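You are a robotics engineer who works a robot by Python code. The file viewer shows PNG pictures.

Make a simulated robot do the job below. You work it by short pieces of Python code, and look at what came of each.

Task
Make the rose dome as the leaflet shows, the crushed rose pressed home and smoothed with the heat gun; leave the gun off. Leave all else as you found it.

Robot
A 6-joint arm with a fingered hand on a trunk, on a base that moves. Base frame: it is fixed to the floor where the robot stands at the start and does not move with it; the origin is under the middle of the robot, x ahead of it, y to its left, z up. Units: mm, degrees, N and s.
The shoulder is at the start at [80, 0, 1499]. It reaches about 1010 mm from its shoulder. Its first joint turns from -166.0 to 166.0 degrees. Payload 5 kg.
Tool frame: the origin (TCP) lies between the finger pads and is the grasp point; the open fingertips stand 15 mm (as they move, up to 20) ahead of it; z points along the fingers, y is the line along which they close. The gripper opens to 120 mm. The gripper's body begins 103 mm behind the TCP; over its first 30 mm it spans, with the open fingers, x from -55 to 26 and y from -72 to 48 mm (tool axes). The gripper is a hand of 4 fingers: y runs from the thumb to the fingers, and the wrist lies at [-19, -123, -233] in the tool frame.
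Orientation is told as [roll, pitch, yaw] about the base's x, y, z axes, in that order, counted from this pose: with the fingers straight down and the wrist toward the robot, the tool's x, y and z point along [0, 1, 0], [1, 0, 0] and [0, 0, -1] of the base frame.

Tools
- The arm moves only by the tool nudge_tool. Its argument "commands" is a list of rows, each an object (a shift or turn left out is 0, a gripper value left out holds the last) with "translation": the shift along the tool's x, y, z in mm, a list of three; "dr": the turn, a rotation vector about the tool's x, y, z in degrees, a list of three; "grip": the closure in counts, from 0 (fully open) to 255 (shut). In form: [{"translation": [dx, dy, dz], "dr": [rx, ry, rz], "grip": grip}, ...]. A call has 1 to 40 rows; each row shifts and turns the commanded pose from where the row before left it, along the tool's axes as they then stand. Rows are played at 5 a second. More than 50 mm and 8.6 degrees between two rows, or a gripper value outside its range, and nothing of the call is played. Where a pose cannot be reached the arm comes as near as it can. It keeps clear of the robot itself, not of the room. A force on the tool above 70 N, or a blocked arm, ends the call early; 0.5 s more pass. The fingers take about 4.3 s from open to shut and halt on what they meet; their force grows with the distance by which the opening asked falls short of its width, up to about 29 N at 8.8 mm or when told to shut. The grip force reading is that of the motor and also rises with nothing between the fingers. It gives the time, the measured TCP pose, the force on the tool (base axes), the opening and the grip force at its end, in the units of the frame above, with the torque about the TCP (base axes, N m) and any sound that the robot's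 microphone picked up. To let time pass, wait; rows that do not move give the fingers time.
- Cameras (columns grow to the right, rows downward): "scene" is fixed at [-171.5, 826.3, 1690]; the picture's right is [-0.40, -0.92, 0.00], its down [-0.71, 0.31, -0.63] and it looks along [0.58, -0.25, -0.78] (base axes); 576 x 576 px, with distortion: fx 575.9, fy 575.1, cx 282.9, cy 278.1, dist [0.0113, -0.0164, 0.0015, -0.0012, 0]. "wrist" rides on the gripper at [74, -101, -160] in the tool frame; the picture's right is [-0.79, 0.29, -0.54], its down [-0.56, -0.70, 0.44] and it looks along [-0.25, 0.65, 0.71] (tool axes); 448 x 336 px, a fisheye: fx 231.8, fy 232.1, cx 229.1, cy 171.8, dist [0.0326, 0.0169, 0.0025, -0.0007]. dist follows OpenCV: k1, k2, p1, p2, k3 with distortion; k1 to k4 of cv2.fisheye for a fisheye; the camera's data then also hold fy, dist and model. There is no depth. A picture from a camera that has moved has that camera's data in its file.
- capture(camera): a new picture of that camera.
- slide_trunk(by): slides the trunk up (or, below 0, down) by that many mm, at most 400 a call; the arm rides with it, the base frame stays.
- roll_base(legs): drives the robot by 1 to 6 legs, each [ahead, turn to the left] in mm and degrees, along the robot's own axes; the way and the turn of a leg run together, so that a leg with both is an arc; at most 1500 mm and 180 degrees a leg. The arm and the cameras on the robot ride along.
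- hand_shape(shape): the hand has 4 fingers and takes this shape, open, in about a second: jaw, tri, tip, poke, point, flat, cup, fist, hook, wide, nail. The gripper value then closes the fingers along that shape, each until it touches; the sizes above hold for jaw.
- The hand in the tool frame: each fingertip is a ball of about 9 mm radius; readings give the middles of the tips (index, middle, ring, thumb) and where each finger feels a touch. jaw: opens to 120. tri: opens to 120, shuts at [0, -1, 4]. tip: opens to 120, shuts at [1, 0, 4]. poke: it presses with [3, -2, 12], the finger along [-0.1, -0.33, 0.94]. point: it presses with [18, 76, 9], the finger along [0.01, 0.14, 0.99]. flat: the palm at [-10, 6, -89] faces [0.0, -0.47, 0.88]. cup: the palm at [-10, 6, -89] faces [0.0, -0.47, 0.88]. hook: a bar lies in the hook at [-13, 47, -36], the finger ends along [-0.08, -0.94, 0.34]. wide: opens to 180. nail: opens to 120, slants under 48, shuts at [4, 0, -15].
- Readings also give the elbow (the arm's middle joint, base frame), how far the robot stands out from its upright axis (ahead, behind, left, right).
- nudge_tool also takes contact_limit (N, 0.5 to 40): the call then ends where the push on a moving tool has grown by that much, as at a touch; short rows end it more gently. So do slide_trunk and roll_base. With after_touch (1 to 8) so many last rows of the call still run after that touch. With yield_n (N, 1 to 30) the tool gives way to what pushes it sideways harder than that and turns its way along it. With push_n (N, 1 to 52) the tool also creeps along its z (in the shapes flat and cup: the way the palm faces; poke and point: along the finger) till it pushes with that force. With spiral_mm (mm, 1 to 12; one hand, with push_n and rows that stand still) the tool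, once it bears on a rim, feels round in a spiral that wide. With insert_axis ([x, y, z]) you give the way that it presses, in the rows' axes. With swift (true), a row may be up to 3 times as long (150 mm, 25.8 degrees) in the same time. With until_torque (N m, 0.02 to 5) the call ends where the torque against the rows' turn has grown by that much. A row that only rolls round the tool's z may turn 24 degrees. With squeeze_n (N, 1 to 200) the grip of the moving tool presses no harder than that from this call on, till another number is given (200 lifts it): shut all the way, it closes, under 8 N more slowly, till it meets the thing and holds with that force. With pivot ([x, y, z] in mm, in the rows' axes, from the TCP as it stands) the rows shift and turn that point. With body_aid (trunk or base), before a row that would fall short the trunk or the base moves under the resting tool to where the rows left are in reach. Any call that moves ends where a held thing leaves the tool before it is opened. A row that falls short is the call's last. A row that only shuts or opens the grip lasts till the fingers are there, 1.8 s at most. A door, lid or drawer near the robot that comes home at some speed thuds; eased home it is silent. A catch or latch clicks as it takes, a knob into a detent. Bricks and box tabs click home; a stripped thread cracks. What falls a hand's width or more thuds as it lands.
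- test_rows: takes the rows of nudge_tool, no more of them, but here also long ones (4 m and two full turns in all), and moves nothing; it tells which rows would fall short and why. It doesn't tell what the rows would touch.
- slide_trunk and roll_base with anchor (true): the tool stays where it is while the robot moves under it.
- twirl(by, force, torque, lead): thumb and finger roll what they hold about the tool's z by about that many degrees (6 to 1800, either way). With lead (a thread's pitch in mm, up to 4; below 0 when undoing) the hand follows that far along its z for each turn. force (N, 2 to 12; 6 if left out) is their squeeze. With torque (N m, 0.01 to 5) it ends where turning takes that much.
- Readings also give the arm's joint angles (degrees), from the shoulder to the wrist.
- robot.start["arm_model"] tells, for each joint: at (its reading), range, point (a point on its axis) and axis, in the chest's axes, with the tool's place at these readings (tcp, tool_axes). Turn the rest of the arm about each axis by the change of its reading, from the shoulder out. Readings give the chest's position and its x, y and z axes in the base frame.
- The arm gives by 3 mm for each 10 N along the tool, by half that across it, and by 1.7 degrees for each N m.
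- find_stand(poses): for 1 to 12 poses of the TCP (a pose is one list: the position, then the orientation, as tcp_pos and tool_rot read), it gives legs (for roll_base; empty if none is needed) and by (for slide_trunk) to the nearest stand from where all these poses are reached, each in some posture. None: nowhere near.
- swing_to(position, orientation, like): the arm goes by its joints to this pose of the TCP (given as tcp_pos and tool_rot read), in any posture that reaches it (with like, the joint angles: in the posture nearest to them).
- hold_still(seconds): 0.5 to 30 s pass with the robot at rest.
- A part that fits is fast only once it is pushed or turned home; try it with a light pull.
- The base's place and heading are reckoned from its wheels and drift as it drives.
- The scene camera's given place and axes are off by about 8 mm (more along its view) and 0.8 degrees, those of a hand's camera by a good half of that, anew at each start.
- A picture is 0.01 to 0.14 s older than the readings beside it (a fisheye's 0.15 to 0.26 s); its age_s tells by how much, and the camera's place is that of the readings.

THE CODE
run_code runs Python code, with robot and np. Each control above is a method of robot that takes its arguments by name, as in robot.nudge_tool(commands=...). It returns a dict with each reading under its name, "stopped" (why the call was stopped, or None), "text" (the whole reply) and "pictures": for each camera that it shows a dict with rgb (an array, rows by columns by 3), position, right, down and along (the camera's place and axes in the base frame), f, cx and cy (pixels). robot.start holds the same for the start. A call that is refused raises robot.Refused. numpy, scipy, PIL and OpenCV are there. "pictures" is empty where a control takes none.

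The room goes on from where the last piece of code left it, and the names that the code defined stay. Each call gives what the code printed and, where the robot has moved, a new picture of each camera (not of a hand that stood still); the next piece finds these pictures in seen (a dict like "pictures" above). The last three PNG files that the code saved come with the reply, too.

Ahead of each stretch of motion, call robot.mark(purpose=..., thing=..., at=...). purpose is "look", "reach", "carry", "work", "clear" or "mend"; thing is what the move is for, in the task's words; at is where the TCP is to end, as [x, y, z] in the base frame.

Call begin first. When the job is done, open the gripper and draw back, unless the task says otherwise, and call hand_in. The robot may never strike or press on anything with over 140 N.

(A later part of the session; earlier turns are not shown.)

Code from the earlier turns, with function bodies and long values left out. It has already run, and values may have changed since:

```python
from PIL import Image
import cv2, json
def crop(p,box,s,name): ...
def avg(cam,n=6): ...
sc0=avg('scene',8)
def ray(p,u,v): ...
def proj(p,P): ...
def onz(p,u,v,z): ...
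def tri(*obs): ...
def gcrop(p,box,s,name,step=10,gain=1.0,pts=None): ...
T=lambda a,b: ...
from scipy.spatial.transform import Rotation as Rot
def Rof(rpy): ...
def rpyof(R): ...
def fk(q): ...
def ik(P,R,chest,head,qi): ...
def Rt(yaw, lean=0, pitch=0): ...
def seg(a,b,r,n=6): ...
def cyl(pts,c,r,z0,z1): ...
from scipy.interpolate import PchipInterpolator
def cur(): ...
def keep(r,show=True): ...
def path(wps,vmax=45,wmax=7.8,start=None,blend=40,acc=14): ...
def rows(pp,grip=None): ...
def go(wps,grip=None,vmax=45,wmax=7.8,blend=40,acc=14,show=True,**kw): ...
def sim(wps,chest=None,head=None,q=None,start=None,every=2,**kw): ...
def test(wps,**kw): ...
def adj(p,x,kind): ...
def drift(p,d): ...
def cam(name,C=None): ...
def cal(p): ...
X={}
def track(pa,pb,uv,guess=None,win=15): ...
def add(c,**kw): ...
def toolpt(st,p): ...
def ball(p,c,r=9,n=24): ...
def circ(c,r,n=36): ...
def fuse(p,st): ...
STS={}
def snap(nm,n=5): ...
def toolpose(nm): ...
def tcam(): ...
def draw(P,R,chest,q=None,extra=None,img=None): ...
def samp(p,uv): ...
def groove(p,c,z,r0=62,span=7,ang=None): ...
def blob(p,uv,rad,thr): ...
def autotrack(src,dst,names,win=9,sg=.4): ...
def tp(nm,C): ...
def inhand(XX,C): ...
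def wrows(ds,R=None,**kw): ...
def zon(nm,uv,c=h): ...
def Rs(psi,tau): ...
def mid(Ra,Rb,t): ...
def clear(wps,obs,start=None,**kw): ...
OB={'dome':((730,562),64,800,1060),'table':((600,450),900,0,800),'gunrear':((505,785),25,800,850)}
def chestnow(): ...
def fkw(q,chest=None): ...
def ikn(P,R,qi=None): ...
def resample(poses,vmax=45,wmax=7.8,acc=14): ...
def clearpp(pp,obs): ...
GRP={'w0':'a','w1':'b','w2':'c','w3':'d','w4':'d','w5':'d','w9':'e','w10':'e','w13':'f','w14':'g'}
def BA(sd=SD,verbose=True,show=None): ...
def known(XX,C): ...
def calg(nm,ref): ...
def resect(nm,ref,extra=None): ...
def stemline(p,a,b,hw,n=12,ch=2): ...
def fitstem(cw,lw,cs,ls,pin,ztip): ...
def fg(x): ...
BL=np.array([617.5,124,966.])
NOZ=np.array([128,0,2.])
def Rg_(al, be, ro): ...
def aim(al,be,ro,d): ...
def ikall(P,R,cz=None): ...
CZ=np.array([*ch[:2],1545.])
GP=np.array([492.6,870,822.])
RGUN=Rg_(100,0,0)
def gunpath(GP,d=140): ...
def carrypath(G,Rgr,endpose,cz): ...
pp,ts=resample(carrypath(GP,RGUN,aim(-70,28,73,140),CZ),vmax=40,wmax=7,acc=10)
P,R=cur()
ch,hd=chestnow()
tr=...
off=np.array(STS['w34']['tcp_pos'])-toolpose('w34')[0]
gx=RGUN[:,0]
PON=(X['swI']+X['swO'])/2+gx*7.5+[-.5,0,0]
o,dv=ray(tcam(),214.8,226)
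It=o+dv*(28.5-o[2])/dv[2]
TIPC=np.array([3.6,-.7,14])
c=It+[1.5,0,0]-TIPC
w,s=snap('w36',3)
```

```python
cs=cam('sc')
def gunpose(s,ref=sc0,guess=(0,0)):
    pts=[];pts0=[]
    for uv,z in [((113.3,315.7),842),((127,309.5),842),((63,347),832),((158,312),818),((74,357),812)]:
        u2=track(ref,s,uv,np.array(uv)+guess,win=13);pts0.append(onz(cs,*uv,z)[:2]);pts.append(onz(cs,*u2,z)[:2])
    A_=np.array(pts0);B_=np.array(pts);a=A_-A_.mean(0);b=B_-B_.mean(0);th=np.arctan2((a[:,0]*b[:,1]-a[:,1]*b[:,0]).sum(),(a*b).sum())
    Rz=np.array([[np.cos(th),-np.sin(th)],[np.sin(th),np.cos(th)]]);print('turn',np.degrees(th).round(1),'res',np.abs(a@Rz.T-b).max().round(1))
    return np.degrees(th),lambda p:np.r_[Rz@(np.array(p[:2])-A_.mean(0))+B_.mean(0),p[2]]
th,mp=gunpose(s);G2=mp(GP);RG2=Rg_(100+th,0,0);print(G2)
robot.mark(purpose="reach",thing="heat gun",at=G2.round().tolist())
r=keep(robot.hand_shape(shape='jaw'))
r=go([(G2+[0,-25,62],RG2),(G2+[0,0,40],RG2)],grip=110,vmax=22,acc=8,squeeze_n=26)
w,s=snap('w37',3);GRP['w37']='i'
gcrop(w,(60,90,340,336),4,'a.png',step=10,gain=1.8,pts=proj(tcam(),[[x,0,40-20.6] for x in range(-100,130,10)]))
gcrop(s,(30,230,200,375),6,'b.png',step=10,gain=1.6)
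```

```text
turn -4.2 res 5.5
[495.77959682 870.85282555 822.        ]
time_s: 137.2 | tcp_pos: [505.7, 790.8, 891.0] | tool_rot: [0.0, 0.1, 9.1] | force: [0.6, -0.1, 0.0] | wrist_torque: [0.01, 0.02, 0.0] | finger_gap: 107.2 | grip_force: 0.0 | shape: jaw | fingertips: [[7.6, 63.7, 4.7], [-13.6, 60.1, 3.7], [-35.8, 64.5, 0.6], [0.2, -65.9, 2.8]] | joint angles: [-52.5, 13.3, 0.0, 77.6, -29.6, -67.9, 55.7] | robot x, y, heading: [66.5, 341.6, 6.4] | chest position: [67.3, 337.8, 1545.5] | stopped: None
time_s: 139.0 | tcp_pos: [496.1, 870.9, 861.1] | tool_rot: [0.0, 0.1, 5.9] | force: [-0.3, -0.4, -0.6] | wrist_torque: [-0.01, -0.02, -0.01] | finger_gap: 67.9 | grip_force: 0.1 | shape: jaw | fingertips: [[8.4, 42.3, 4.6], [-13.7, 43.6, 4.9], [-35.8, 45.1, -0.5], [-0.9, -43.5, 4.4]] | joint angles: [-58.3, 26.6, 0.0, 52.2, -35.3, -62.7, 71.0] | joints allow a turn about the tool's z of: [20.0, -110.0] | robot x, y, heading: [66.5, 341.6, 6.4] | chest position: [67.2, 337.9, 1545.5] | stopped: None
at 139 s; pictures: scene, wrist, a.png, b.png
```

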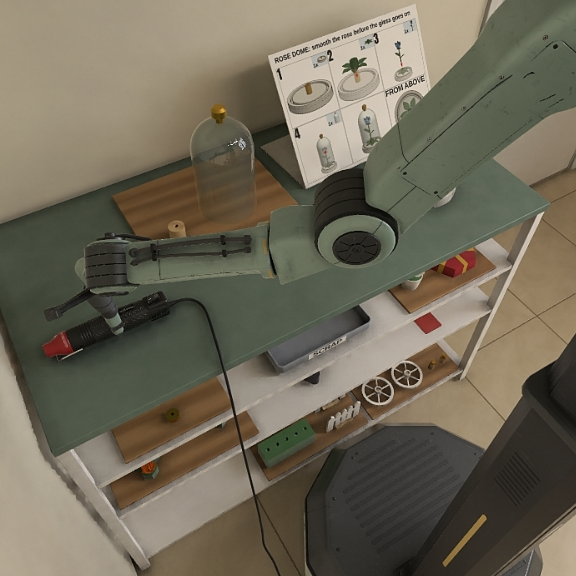

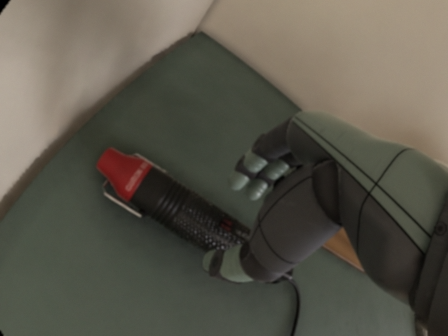

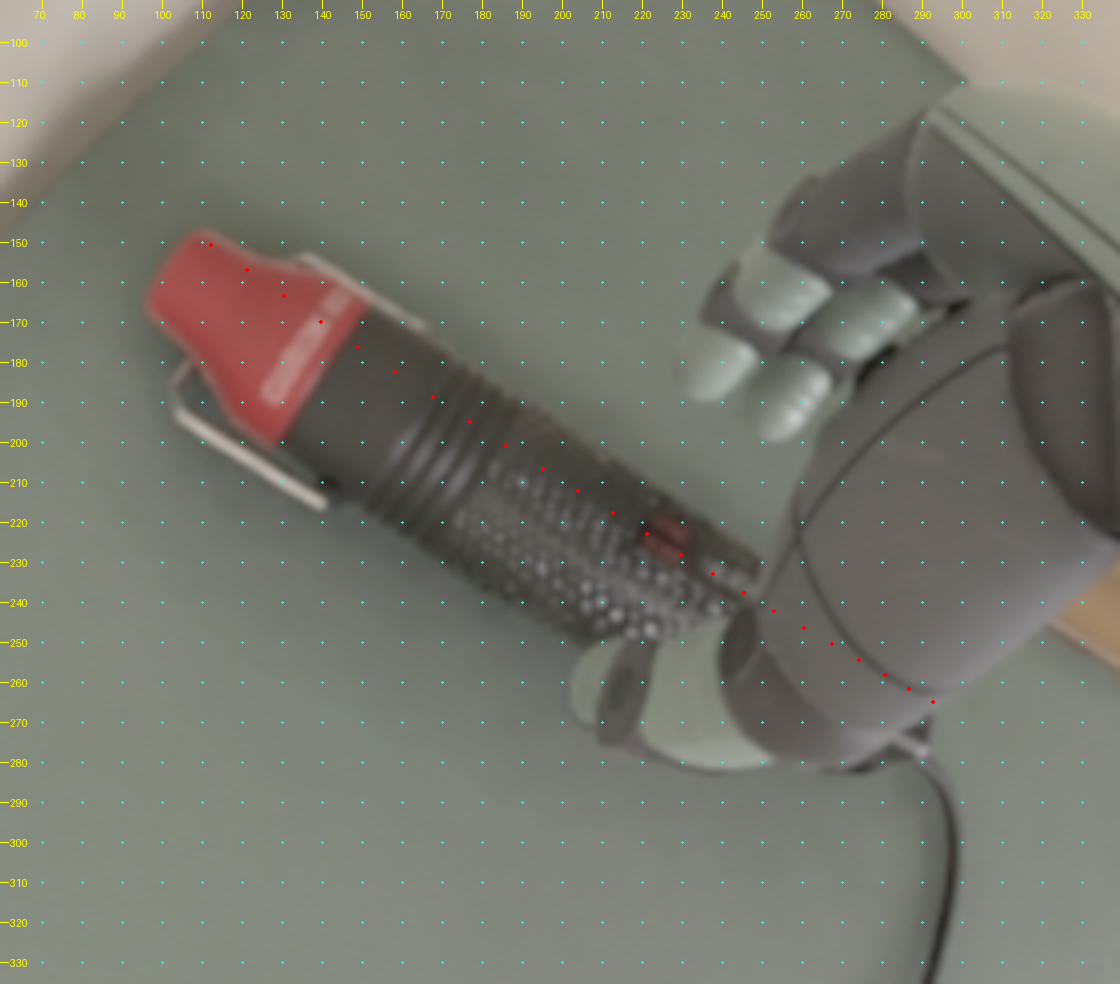

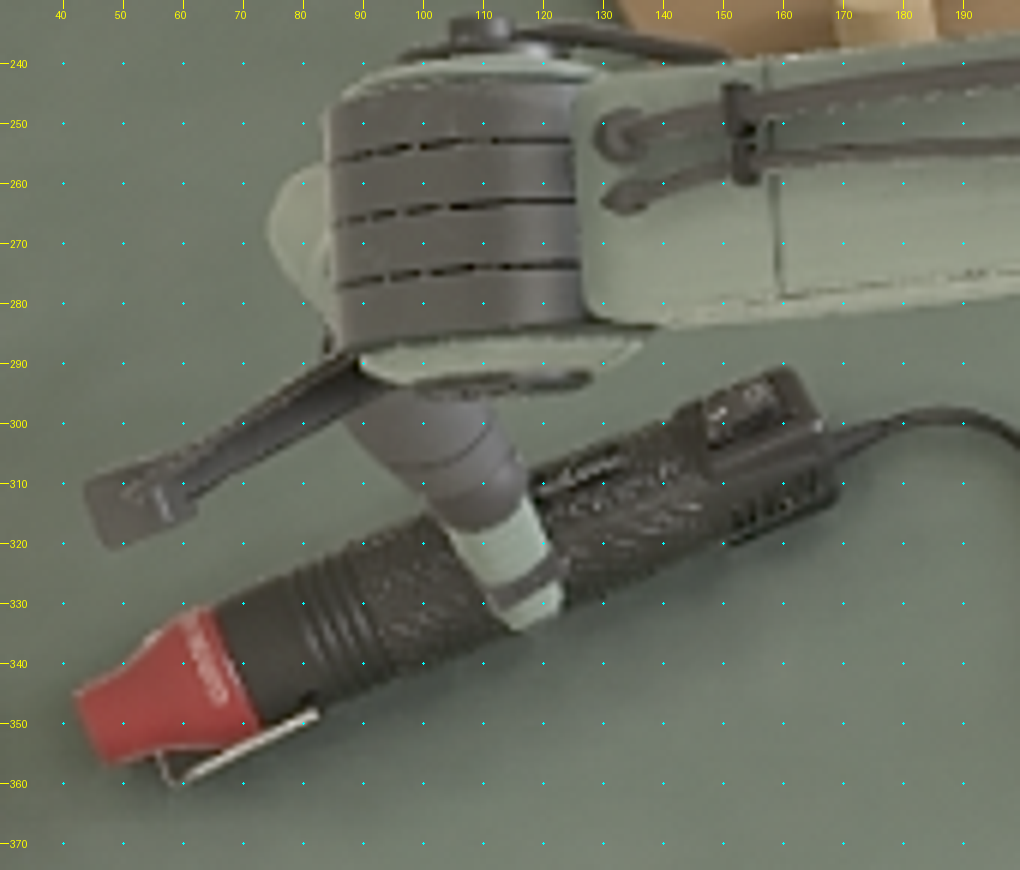

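```python
r=keep(robot.nudge_tool(commands=[{'translation':[0,1,8]},{'translation':[0,.7,13]},{'translation':[0,0,12],'grip':135},{'translation':[0,0,6.5]},{'grip':255},{},{}]))
STG=r;PG,RGm=cur()
wg,sg=snap('w38',2)
if r['finger_gap']>30:
    robot.mark(purpose="carry",thing="heat gun",at=[535,345,1092])
    r=keep(robot.nudge_tool(commands=[{'translation':[0,0,-z]} for z in (5,12,18,12,5)]+[{},{},{}]))
w,s=snap('w39',2)
gcrop(wg,(60,90,340,336),3,'c.png',step=10,gain=1.8)
gcrop(w,(60,90,340,336),3,'a.png',step=10,gain=1.8)
gcrop(s,(30,230,200,375),5,'b.png',step=10,gain=1.6)
```

```text
time_s: 142.1 | tcp_pos: [497.0, 871.9, 822.9] | tool_rot: [0.1, 0.1, 5.9] | force: [0.4, -0.7, -0.5] | mean force: [0.15, -0.15, -0.09] | wrist_torque: [0.03, -0.01, 0.0] | finger_gap: 34.7 | grip_force: 26.2 | shape: jaw | fingertips: [[7.1, 23.9, 4.6], [-14.6, 24.2, 5.1], [-36.4, 23.2, -0.2], [1.1, -35.3, 2.9]] | touch: [[7.2, 18.7, 3.7], [-13.9, 17.1, 2.2], [-34.8, 18.0, -1.5], [1.2, -27.7, 1.4]] | joint angles: [-58.1, 30.6, 0.0, 38.3, -39.0, -54.6, 77.9] | joints allow a turn about the tool's z of: [10.0, -90.0] | robot x, y, heading: [66.5, 341.6, 6.4] | chest position: [67.4, 337.9, 1545.5] | stopped: None
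time_s: 143.8 | tcp_pos: [497.5, 871.1, 873.5] | tool_rot: [0.1, 0.1, 5.9] | force: [0.0, -0.3, -2.8] | mean force: [-0.75, -0.25, -2.25] | wrist_torque: [0.04, 0.0, -0.08] | finger_gap: 34.1 | grip_force: 26.2 | shape: jaw | fingertips: [[7.1, 23.9, 4.6], [-13.5, 22.7, 5.6], [-35.9, 22.8, 0.2], [0.6, -34.6, 3.8]] | touch: [[7.3, 17.8, 4.0], [-13.8, 16.6, 3.6], [-34.5, 16.7, -0.6], [1.2, -28.2, 1.4]] | joint angles: [-58.2, 25.8, 0.0, 55.7, -34.6, -64.9, 69.4] | joints allow a turn about the tool's z of: [30.0, -110.0] | robot x, y, heading: [66.5, 341.6, 6.4] | chest position: [67.5, 338.3, 1545.5] | stopped: None
at 144 s; pictures: scene, wrist, c.png, a.png, b.png
```

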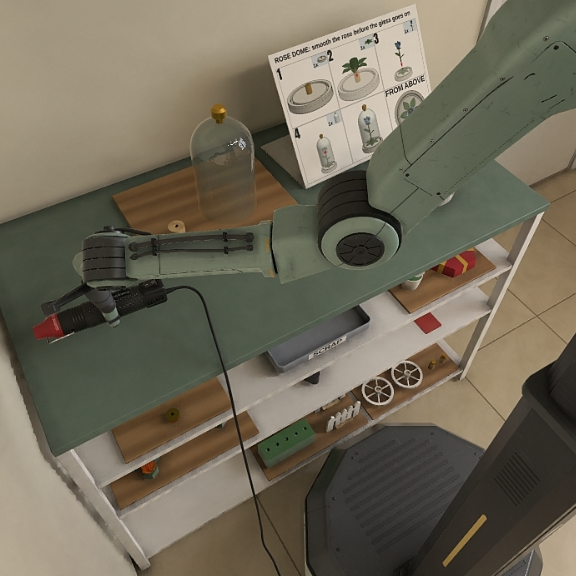

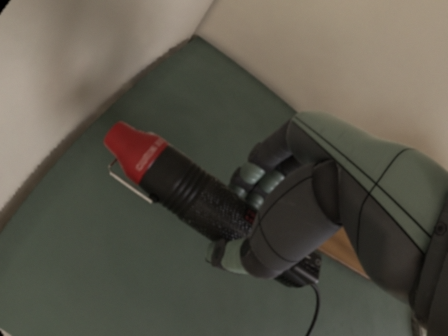

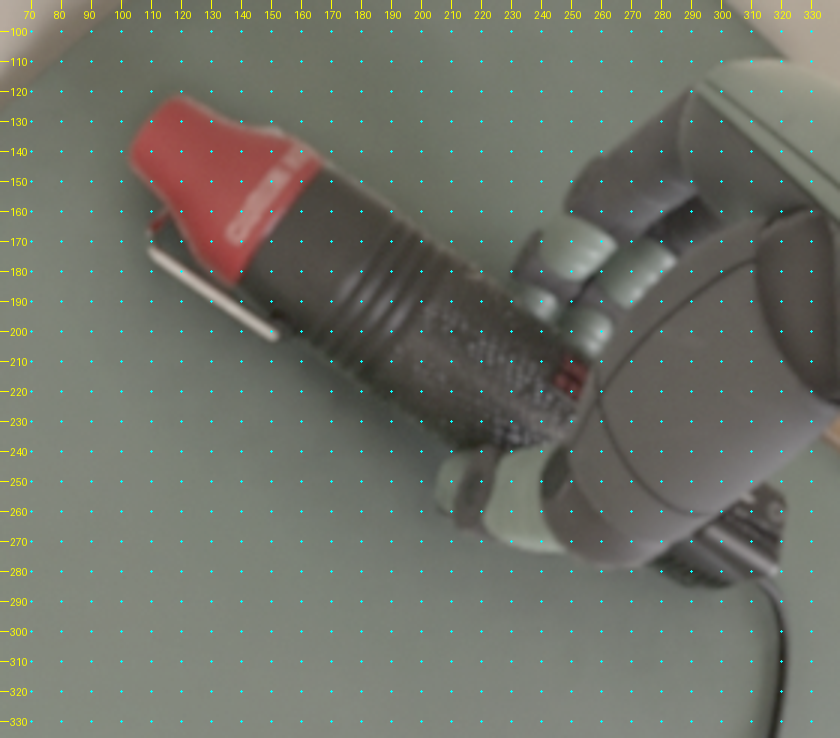

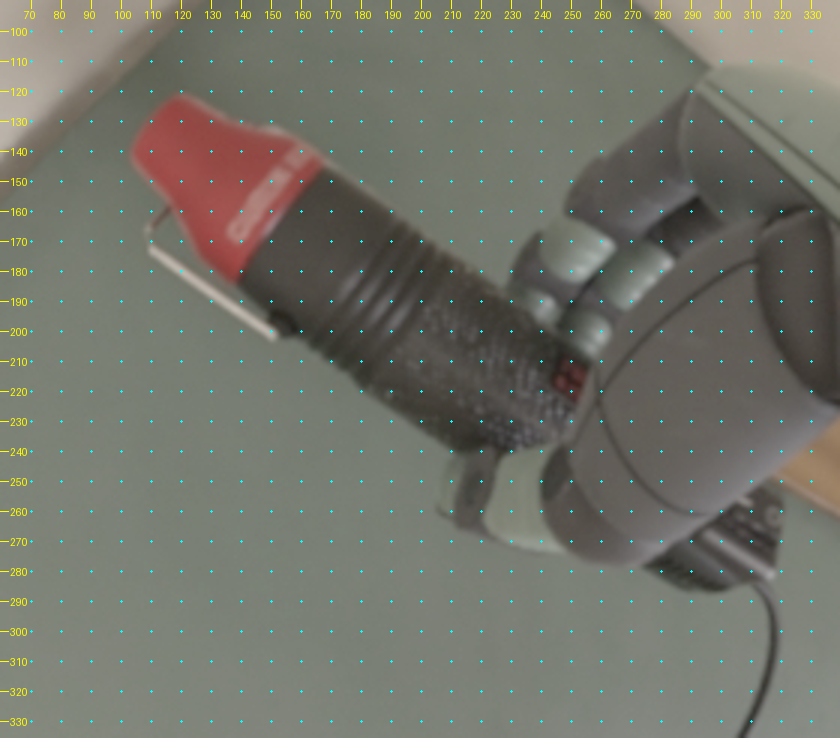

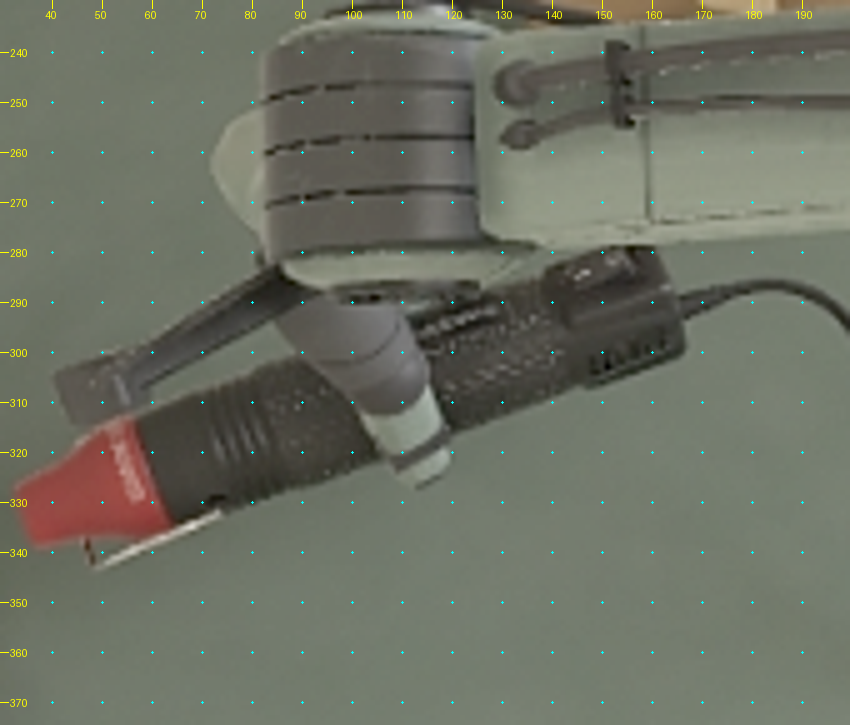

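```python
o,dv=ray(tcam(),111.5,131);NZ=o+dv*(0.5-o[2])/dv[2];C0=np.array([0,-5.3,1.5]);GA=(NZ-C0)/np.linalg.norm(NZ-C0);print(NZ,GA)
RFIX=Rot.from_rotvec(np.cross(GA,[1,0,0])).as_matrix()
def aim(al,be,ro,d,tg=None):
    R=Rg_(al,be,ro)@RFIX;return (BL if tg is None else tg)-R@GA*d-R@NZ,R
P,R=cur()
pp,ts=resample(carrypath(P-[0,0,50],R,aim(-70,28,73,150),ch)[10:],vmax=40,wmax=7,acc=10)
t=robot.test_rows(commands=rows(pp))['text'];print(len(pp),t);assert 'every row' in t
r=keep(robot.nudge_tool(commands=rows(pp)))
w,s=snap('w40',2)
gcrop(w,(0,0,250,200),4.4,'a.png',step=10,gain=1.3,pts=proj(tcam(),[NZ+GA*x for x in range(0,200,25)]))
gcrop(s,(330,60,480,210),6.5,'b.png',step=10,gain=1.3)
```

```text
[127.20954979   3.84861476   0.5       ] [ 0.99739325  0.0717302  -0.00784055]
32 every row is in reach
fingertips at the last pose, as now bent (base frame): [[526.0, 358.0, 1069.0], [519.0, 376.0, 1079.0], [508.0, 392.0, 1089.0], [547.0, 347.0, 1124.0]]
time_s: 150.4 | tcp_pos: [529.0, 356.0, 1094.0] | tool_rot: [-57.6, 61.7, 147.9] | force: [-0.6, -1.0, -2.7] | wrist_torque: [-0.13, -0.01, 0.03] | finger_gap: 33.4 | grip_force: 25.5 | shape: jaw | fingertips: [[8.1, 22.7, 5.1], [-13.9, 24.5, 5.5], [-36.3, 24.1, 0.7], [0.4, -35.4, 3.7]] | touch: [[7.9, 18.1, 4.6], [-14.6, 17.3, 4.3], [-35.9, 18.0, 0.7], [-1.5, -27.6, 2.2]] | joint angles: [33.2, -14.0, 0.0, 132.7, 42.7, -102.5, 155.1] | joints allow a turn about the tool's z of: [20.0, -10.0] | robot x, y, heading: [66.5, 341.6, 6.4] | chest position: [67.3, 337.6, 1545.5] | stopped: None
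at 151 s; pictures: scene, wrist, a.png, b.png
```

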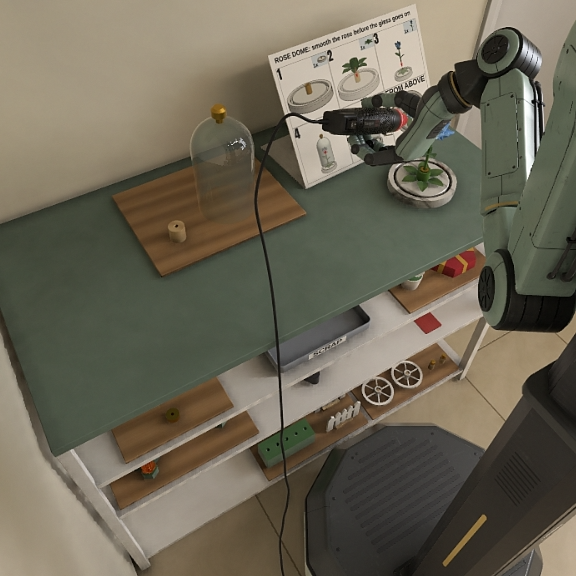

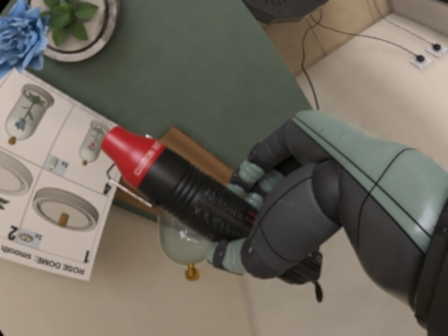

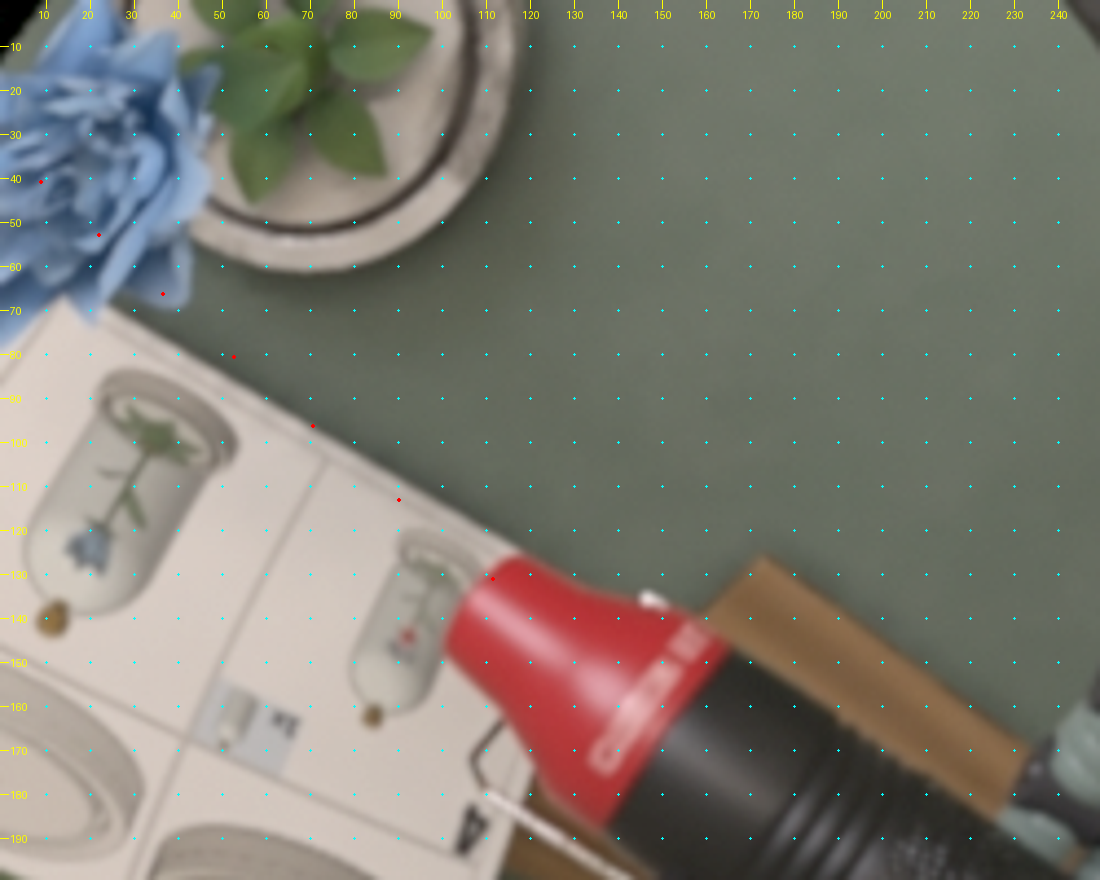

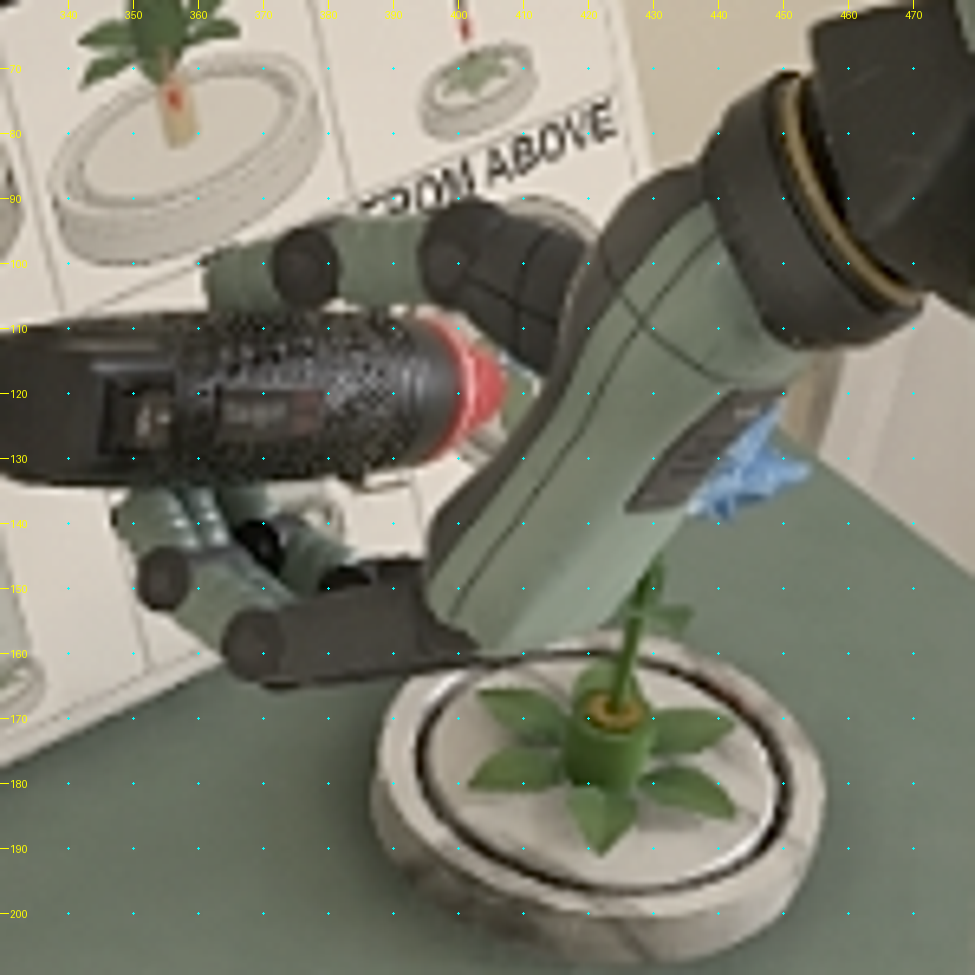

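```python
robot.mark(purpose="work",thing="crushed rose",at=[540,325,1075])
def strip(ps,box,s,name,gain=1.2):
    ims=[]
    for p in ps:
        a=(255*(p['rgb']/255.)**(1/gain)).astype(np.uint8);im=Image.fromarray(a).crop(box);ims.append(np.array(im.resize((int(im.width*s),int(im.height*s)),Image.BICUBIC)))
    Image.fromarray(np.hstack(ims)).save(name)
def blue(p,box):
    a=p['rgb'][box[1]:box[3],box[0]:box[2]].astype(float);m=(a[...,2]>a[...,0]*1.18)&(a[...,2]>a[...,1]*1.08)&(a[...,2]>50);return int(m.sum()),a[m].mean(0).round(1).tolist()
HW=[w];HS=[s]
r=keep(robot.hold_still(seconds=3))
w,s=snap('w41',2);HW.append(w);HS.append(s)
print([blue(p,(0,0,110,100)) for p in HW])
strip(HW,(0,0,110,110),5,'a.png');strip(HS,(410,100,470,160),9,'b.png')
gcrop(w,(290,0,448,120),6,'c.png',step=50)
```

```text
time_s: 153.8 | tcp_pos: [529.4, 353.9, 1094.3] | tool_rot: [-58.1, 61.2, 147.1] | force: [-0.3, 0.2, -2.5] | mean force: [-0.04, 0.08, -2.97] | wrist_torque: [-0.09, -0.02, 0.01] | finger_gap: 33.3 | grip_force: 26.0 | shape: jaw | fingertips: [[7.9, 23.7, 4.7], [-13.9, 24.5, 5.5], [-36.7, 24.1, 0.8], [0.7, -33.8, 3.1]] | touch: [[7.2, 17.2, 3.9], [-12.8, 17.4, 4.4], [-36.7, 17.8, 0.6], [0.5, -29.1, 1.8]] | joint angles: [33.3, -14.0, 0.0, 132.6, 42.9, -102.4, 155.6] | robot x, y, heading: [66.5, 341.6, 6.4] | chest position: [67.5, 337.7, 1545.5] | stopped: None
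[(2831, [80.9, 103.5, 133.9]), (2703, [81.3, 103.5, 133.4])]
at 154 s; pictures: scene, wrist, a.png, b.png, c.png
```

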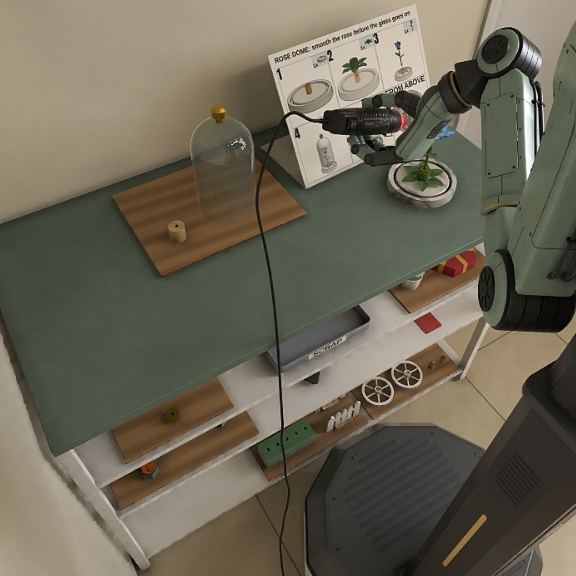

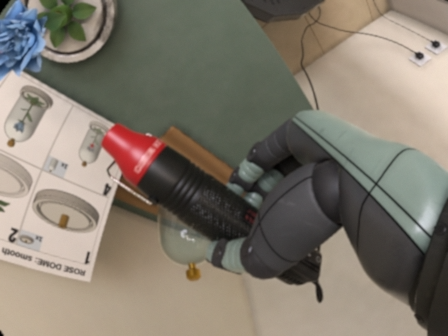

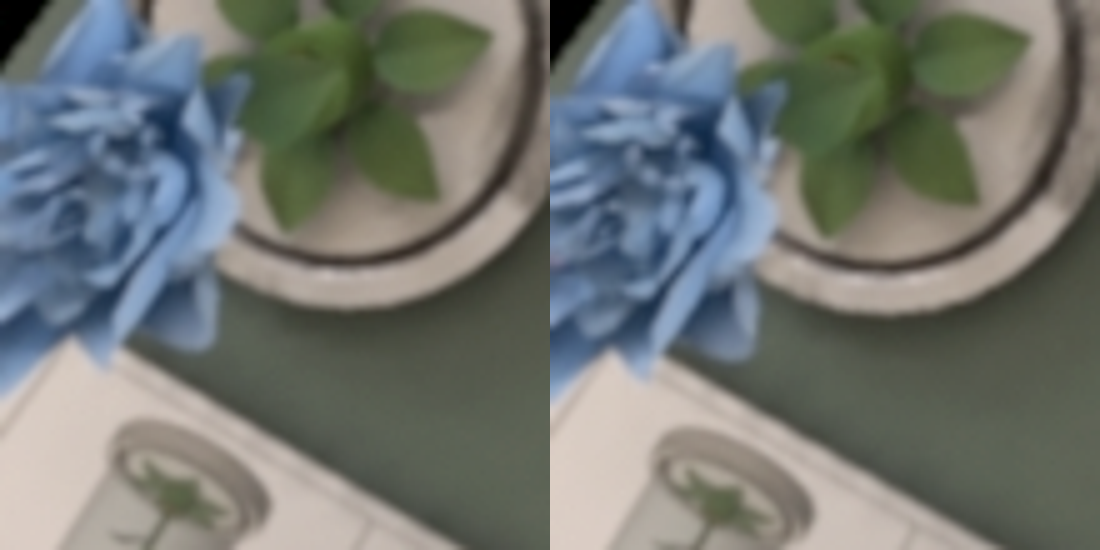

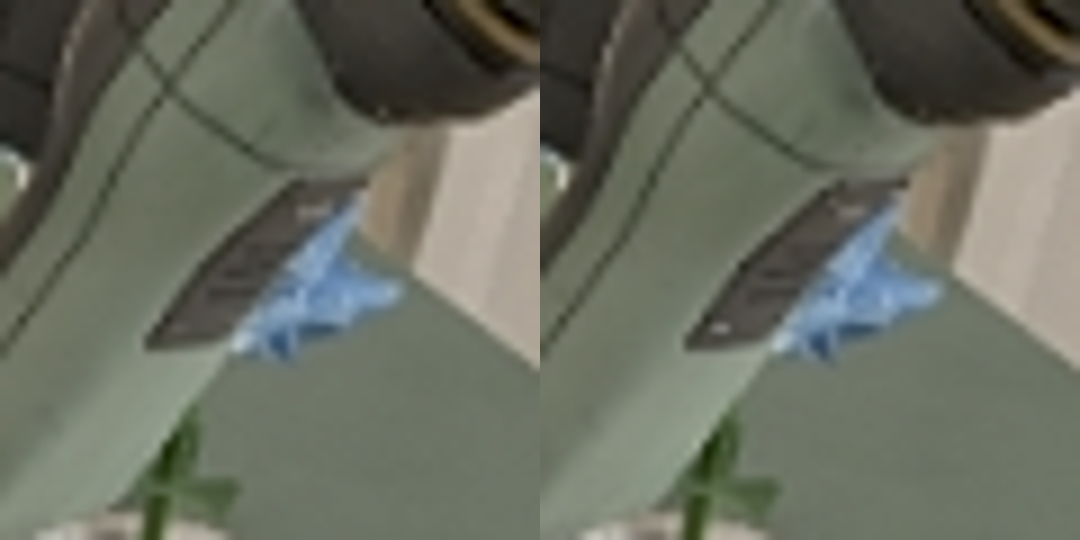

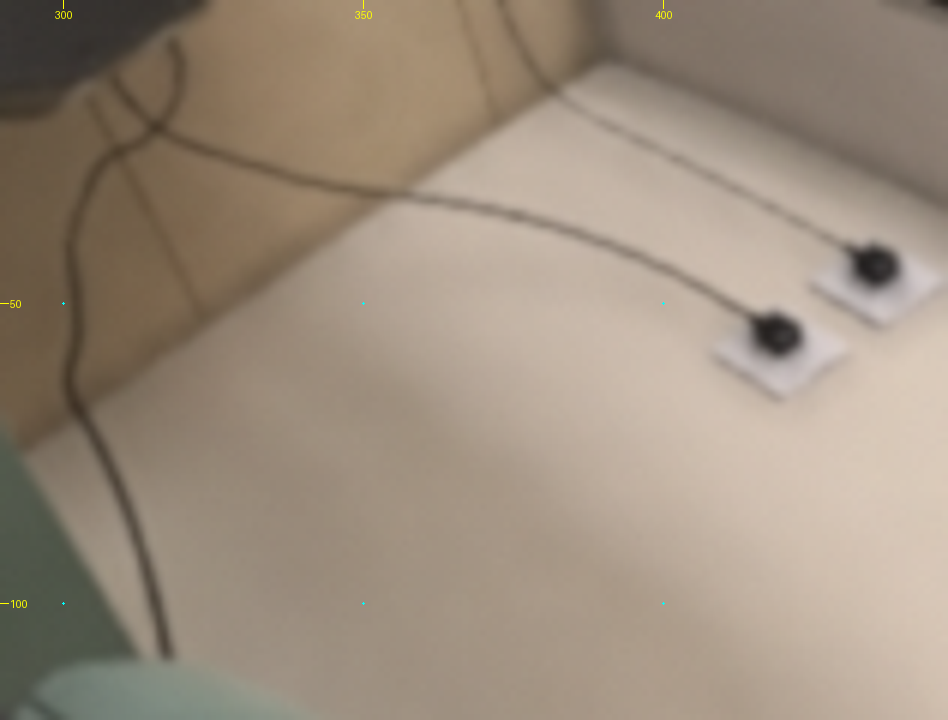

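```python
o,dv=ray(tcam(),111,133);NZ=o+dv*(1.5-o[2])/dv[2];GA=(NZ-C0)/np.linalg.norm(NZ-C0);RFIX=Rot.from_rotvec(np.cross(GA,[1,0,0])).as_matrix();print(NZ)
r=go([aim(-70,28,73,100)],vmax=7,acc=3)
w,s=snap('w42',2);HW=[w];HS=[s]
r=keep(robot.hold_still(seconds=2.5))
w,s=snap('w43',2);HW.append(w);HS.append(s)
print([blue(p,(0,0,110,120)) for p in HW])
strip(HW,(0,10,110,120),5,'a.png');strip(HS,(410,100,470,160),9,'b.png')
```

```text
[126.61491747   2.62193422   1.5       ]
time_s: 156.0 | tcp_pos: [545.3, 314.0, 1068.4] | tool_rot: [-57.8, 60.7, 146.9] | force: [-0.7, 0.9, -3.4] | wrist_torque: [-0.1, 0.0, 0.09] | finger_gap: 33.3 | grip_force: 26.2 | shape: jaw | fingertips: [[7.9, 23.7, 4.7], [-13.9, 24.5, 5.5], [-36.7, 24.1, 0.8], [0.7, -33.8, 3.1]] | touch: [[8.5, 18.0, 4.2], [-13.6, 18.4, 4.4], [-36.0, 17.7, 0.4], [1.4, -28.0, 1.7]] | joint angles: [38.9, -10.3, 0.0, 125.0, 43.9, -103.2, 149.7] | joints allow a turn about the tool's z of: [30.0, -20.0] | robot x, y, heading: [66.5, 341.6, 6.4] | chest position: [67.6, 337.6, 1545.5] | stopped: None
time_s: 158.5 | tcp_pos: [545.2, 314.1, 1068.4] | tool_rot: [-57.8, 60.7, 146.9] | force: [0.8, -0.7, -2.9] | mean force: [-0.27, 0.21, -2.84] | wrist_torque: [-0.08, 0.0, 0.06] | finger_gap: 33.3 | grip_force: 25.9 | shape: jaw | fingertips: [[7.9, 23.7, 4.7], [-13.9, 24.5, 5.5], [-35.8, 23.8, -0.5], [0.1, -34.3, 2.8]] | touch: [[7.9, 18.7, 4.8], [-13.3, 18.4, 3.2], [-34.7, 17.4, -0.9], [0.4, -28.1, 2.5]] | joint angles: [38.9, -10.3, 0.0, 125.0, 43.9, -103.2, 149.7] | robot x, y, heading: [66.5, 341.6, 6.4] | chest position: [67.5, 337.6, 1545.5] | stopped: None
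[(4358, [87.4, 110.4, 141.6]), (4454, [80.8, 102.0, 131.0])]
at 158 s; pictures: scene, wrist, a.png, b.png
```

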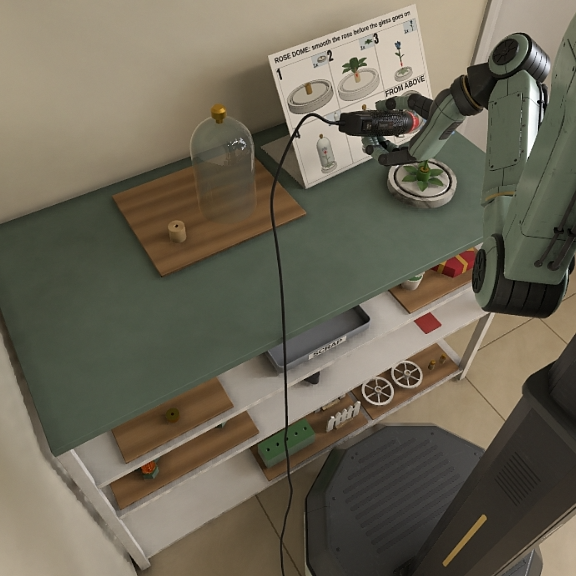

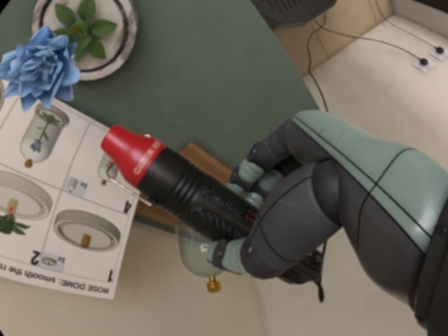

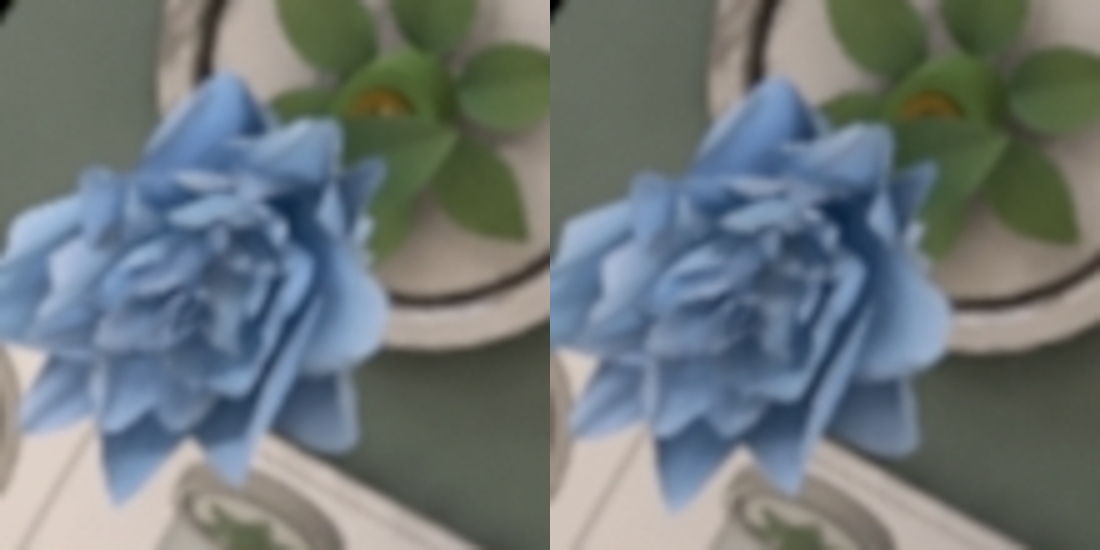

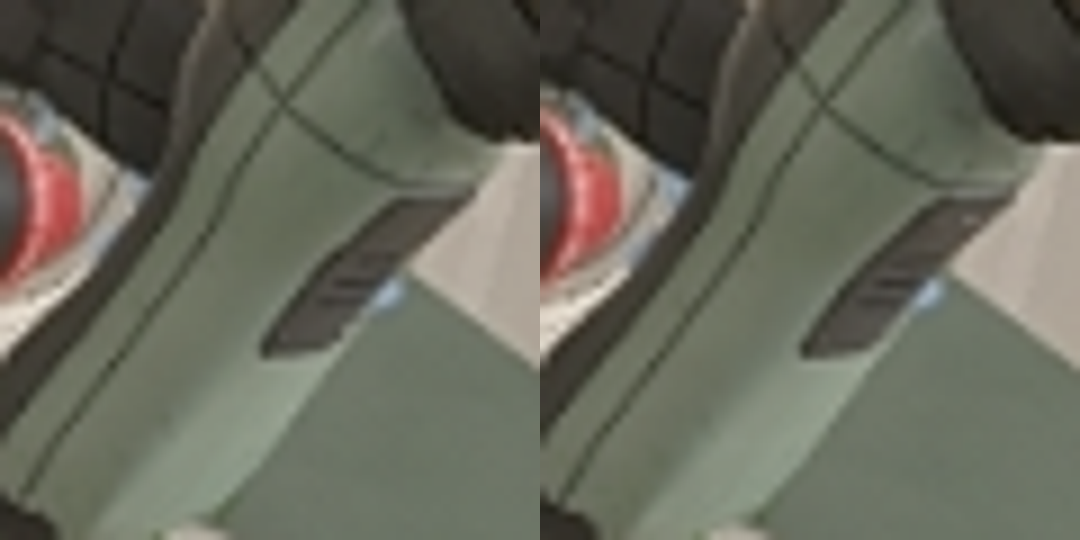

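```python
def flow(a,b,box,s,name):
    A=cv2.cvtColor(a['rgb'],cv2.COLOR_RGB2GRAY).astype(float);B=cv2.cvtColor(b['rgb'],cv2.COLOR_RGB2GRAY).astype(float)
    sl=(slice(box[1],box[3]),slice(box[0],box[2]));D=(B[sl]/B[sl].mean()-A[sl]/A[sl].mean())*300+128
    Image.fromarray(np.clip(D,0,255).astype(np.uint8)).resize((int(D.shape[1]*s),int(D.shape[0]*s)),Image.BICUBIC).save(name)
r=keep(robot.hold_still(seconds=3))
w,s=snap('w44',2);HW.append(w)
print([blue(p,(0,0,110,120)) for p in HW])
strip(HW[-2:],(0,10,110,120),5,'a.png');flow(HW[-2],HW[-1],(0,0,180,200),4,'b.png')
```

```text
time_s: 161.5 | tcp_pos: [545.2, 314.1, 1068.5] | tool_rot: [-57.8, 60.7, 146.9] | force: [0.3, -0.5, -2.9] | mean force: [-0.09, 0.04, -2.93] | wrist_torque: [-0.09, -0.02, 0.07] | finger_gap: 33.3 | grip_force: 26.3 | shape: jaw | fingertips: [[7.9, 23.7, 4.7], [-13.9, 24.5, 5.5], [-35.8, 23.8, -0.5], [0.1, -34.3, 2.8]] | touch: [[8.2, 18.2, 4.1], [-13.3, 17.7, 3.2], [-34.6, 18.5, 0.0], [-0.1, -28.0, 1.9]] | joint angles: [38.9, -10.3, 0.0, 125.0, 43.9, -103.2, 149.7] | robot x, y, heading: [66.5, 341.6, 6.4] | chest position: [67.5, 337.6, 1545.5] | stopped: None
[(4358, [87.4, 110.4, 141.6]), (4454, [80.8, 102.0, 131.0]), (4523, [77.6, 98.3, 126.5])]
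at 161 s; pictures: scene, wrist, a.png, b.png
```

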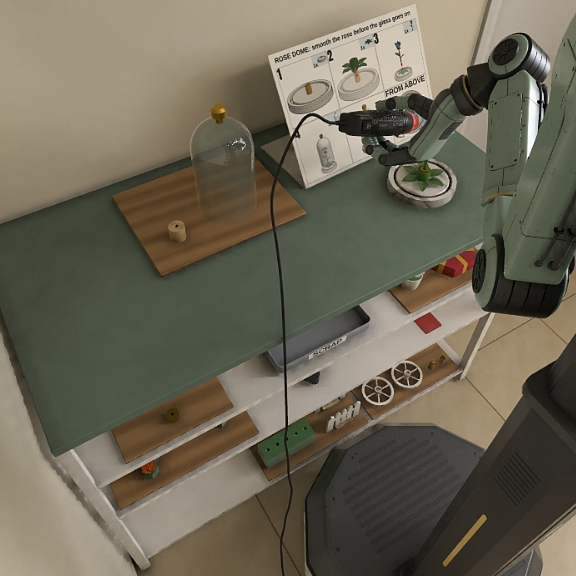

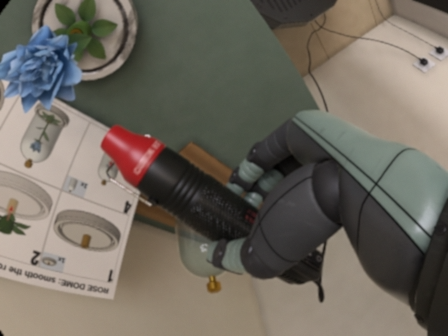

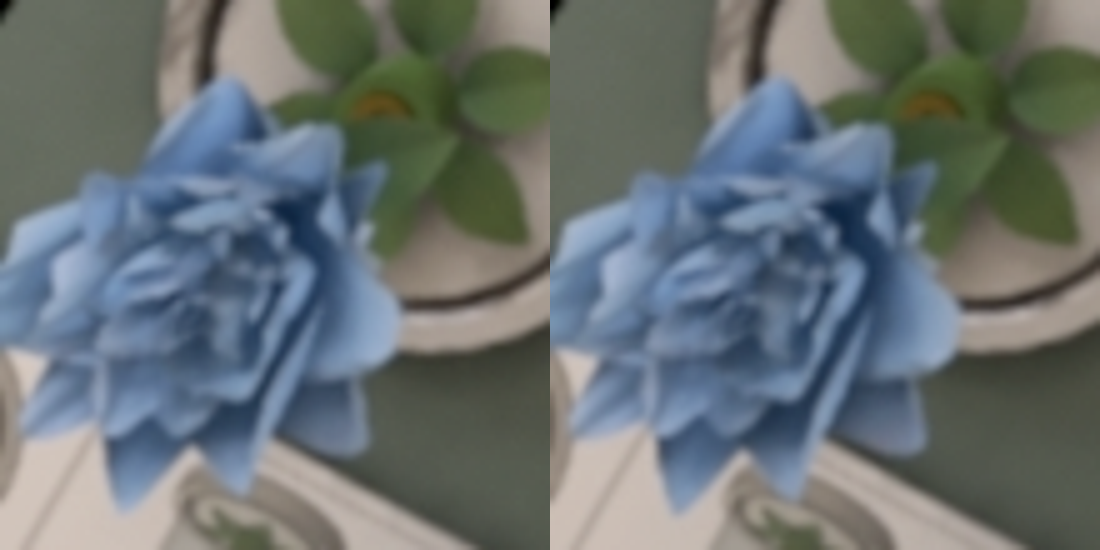

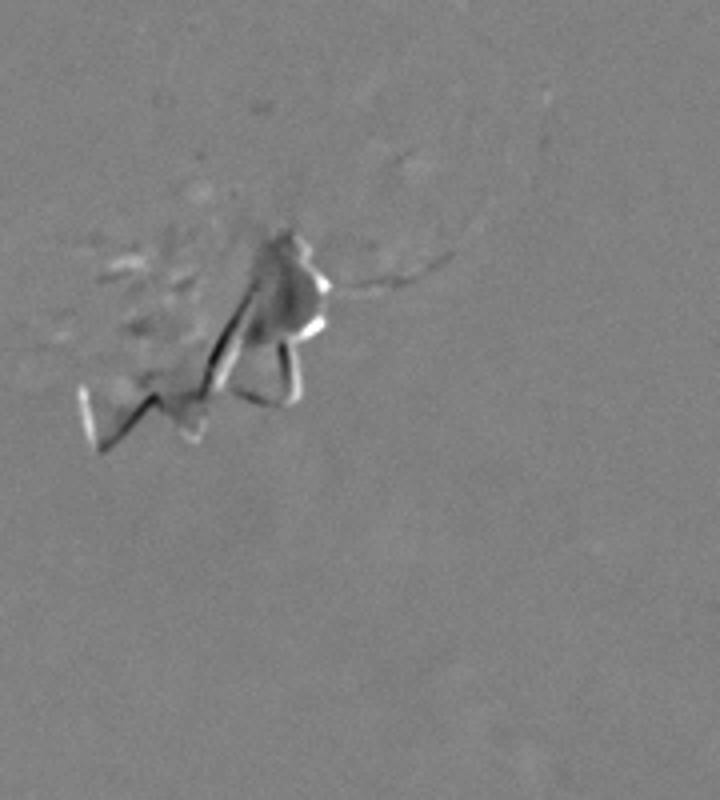

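```python
def dimg(a,b,box,s):
    A=cv2.cvtColor(a['rgb'],cv2.COLOR_RGB2GRAY).astype(float);B=cv2.cvtColor(b['rgb'],cv2.COLOR_RGB2GRAY).astype(float)
    sl=(slice(box[1],box[3]),slice(box[0],box[2]));k=np.median(B[sl]/np.maximum(A[sl],1));D=(B[sl]/k-A[sl])/A[sl].mean()*300+128
    return np.array(Image.fromarray(np.clip(D,0,255).astype(np.uint8)).resize((int(D.shape[1]*s),int(D.shape[0]*s)),Image.BICUBIC).convert('RGB')),int((np.abs(cv2.GaussianBlur(D,(0,0),.8)-128)>22).sum())
def sheet(ps,box,s,name,gain=1.25):
    top=[];bot=[];n=[]
    for a,b in zip(ps[:-1],ps[1:]):
        g=(255*(b['rgb']/255.)**(1/gain)).astype(np.uint8);im=Image.fromarray(g).crop(box);top.append(np.array(im.resize((int(im.width*s),int(im.height*s)),Image.BICUBIC)))
        d,k=dimg(a,b,box,s);bot.append(d);n.append(k)
    Image.fromarray(np.vstack([np.hstack(top),np.hstack(bot)])).save(name);print('changed px',n)
def heat(n,sec):
    for i in range(n):
        r=keep(robot.hold_still(seconds=sec),False);HW.append(avg('wrist',3))
        if 'heard' in r['text']: print(r['text']);break
    print('t',r['time_s'],r.get('touch'))
heat(3,3)
sheet(HW[-4:],(0,10,110,120),3.6,'a.png');print([blue(p,(0,0,110,120)) for p in HW[-3:]])
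```

```text
t 170.5 [[8.2, 18.2, 4.3], [-13.1, 18.5, 4.2], [-34.7, 17.9, -0.6], [0.0, -28.3, 2.5]]
changed px [103, 0, 59]
[(4531, [86.0, 108.4, 139.1]), (4527, [82.0, 103.5, 132.9]), (4535, [82.3, 103.9, 133.4])]
at 170 s; pictures: scene, wrist, a.png
```

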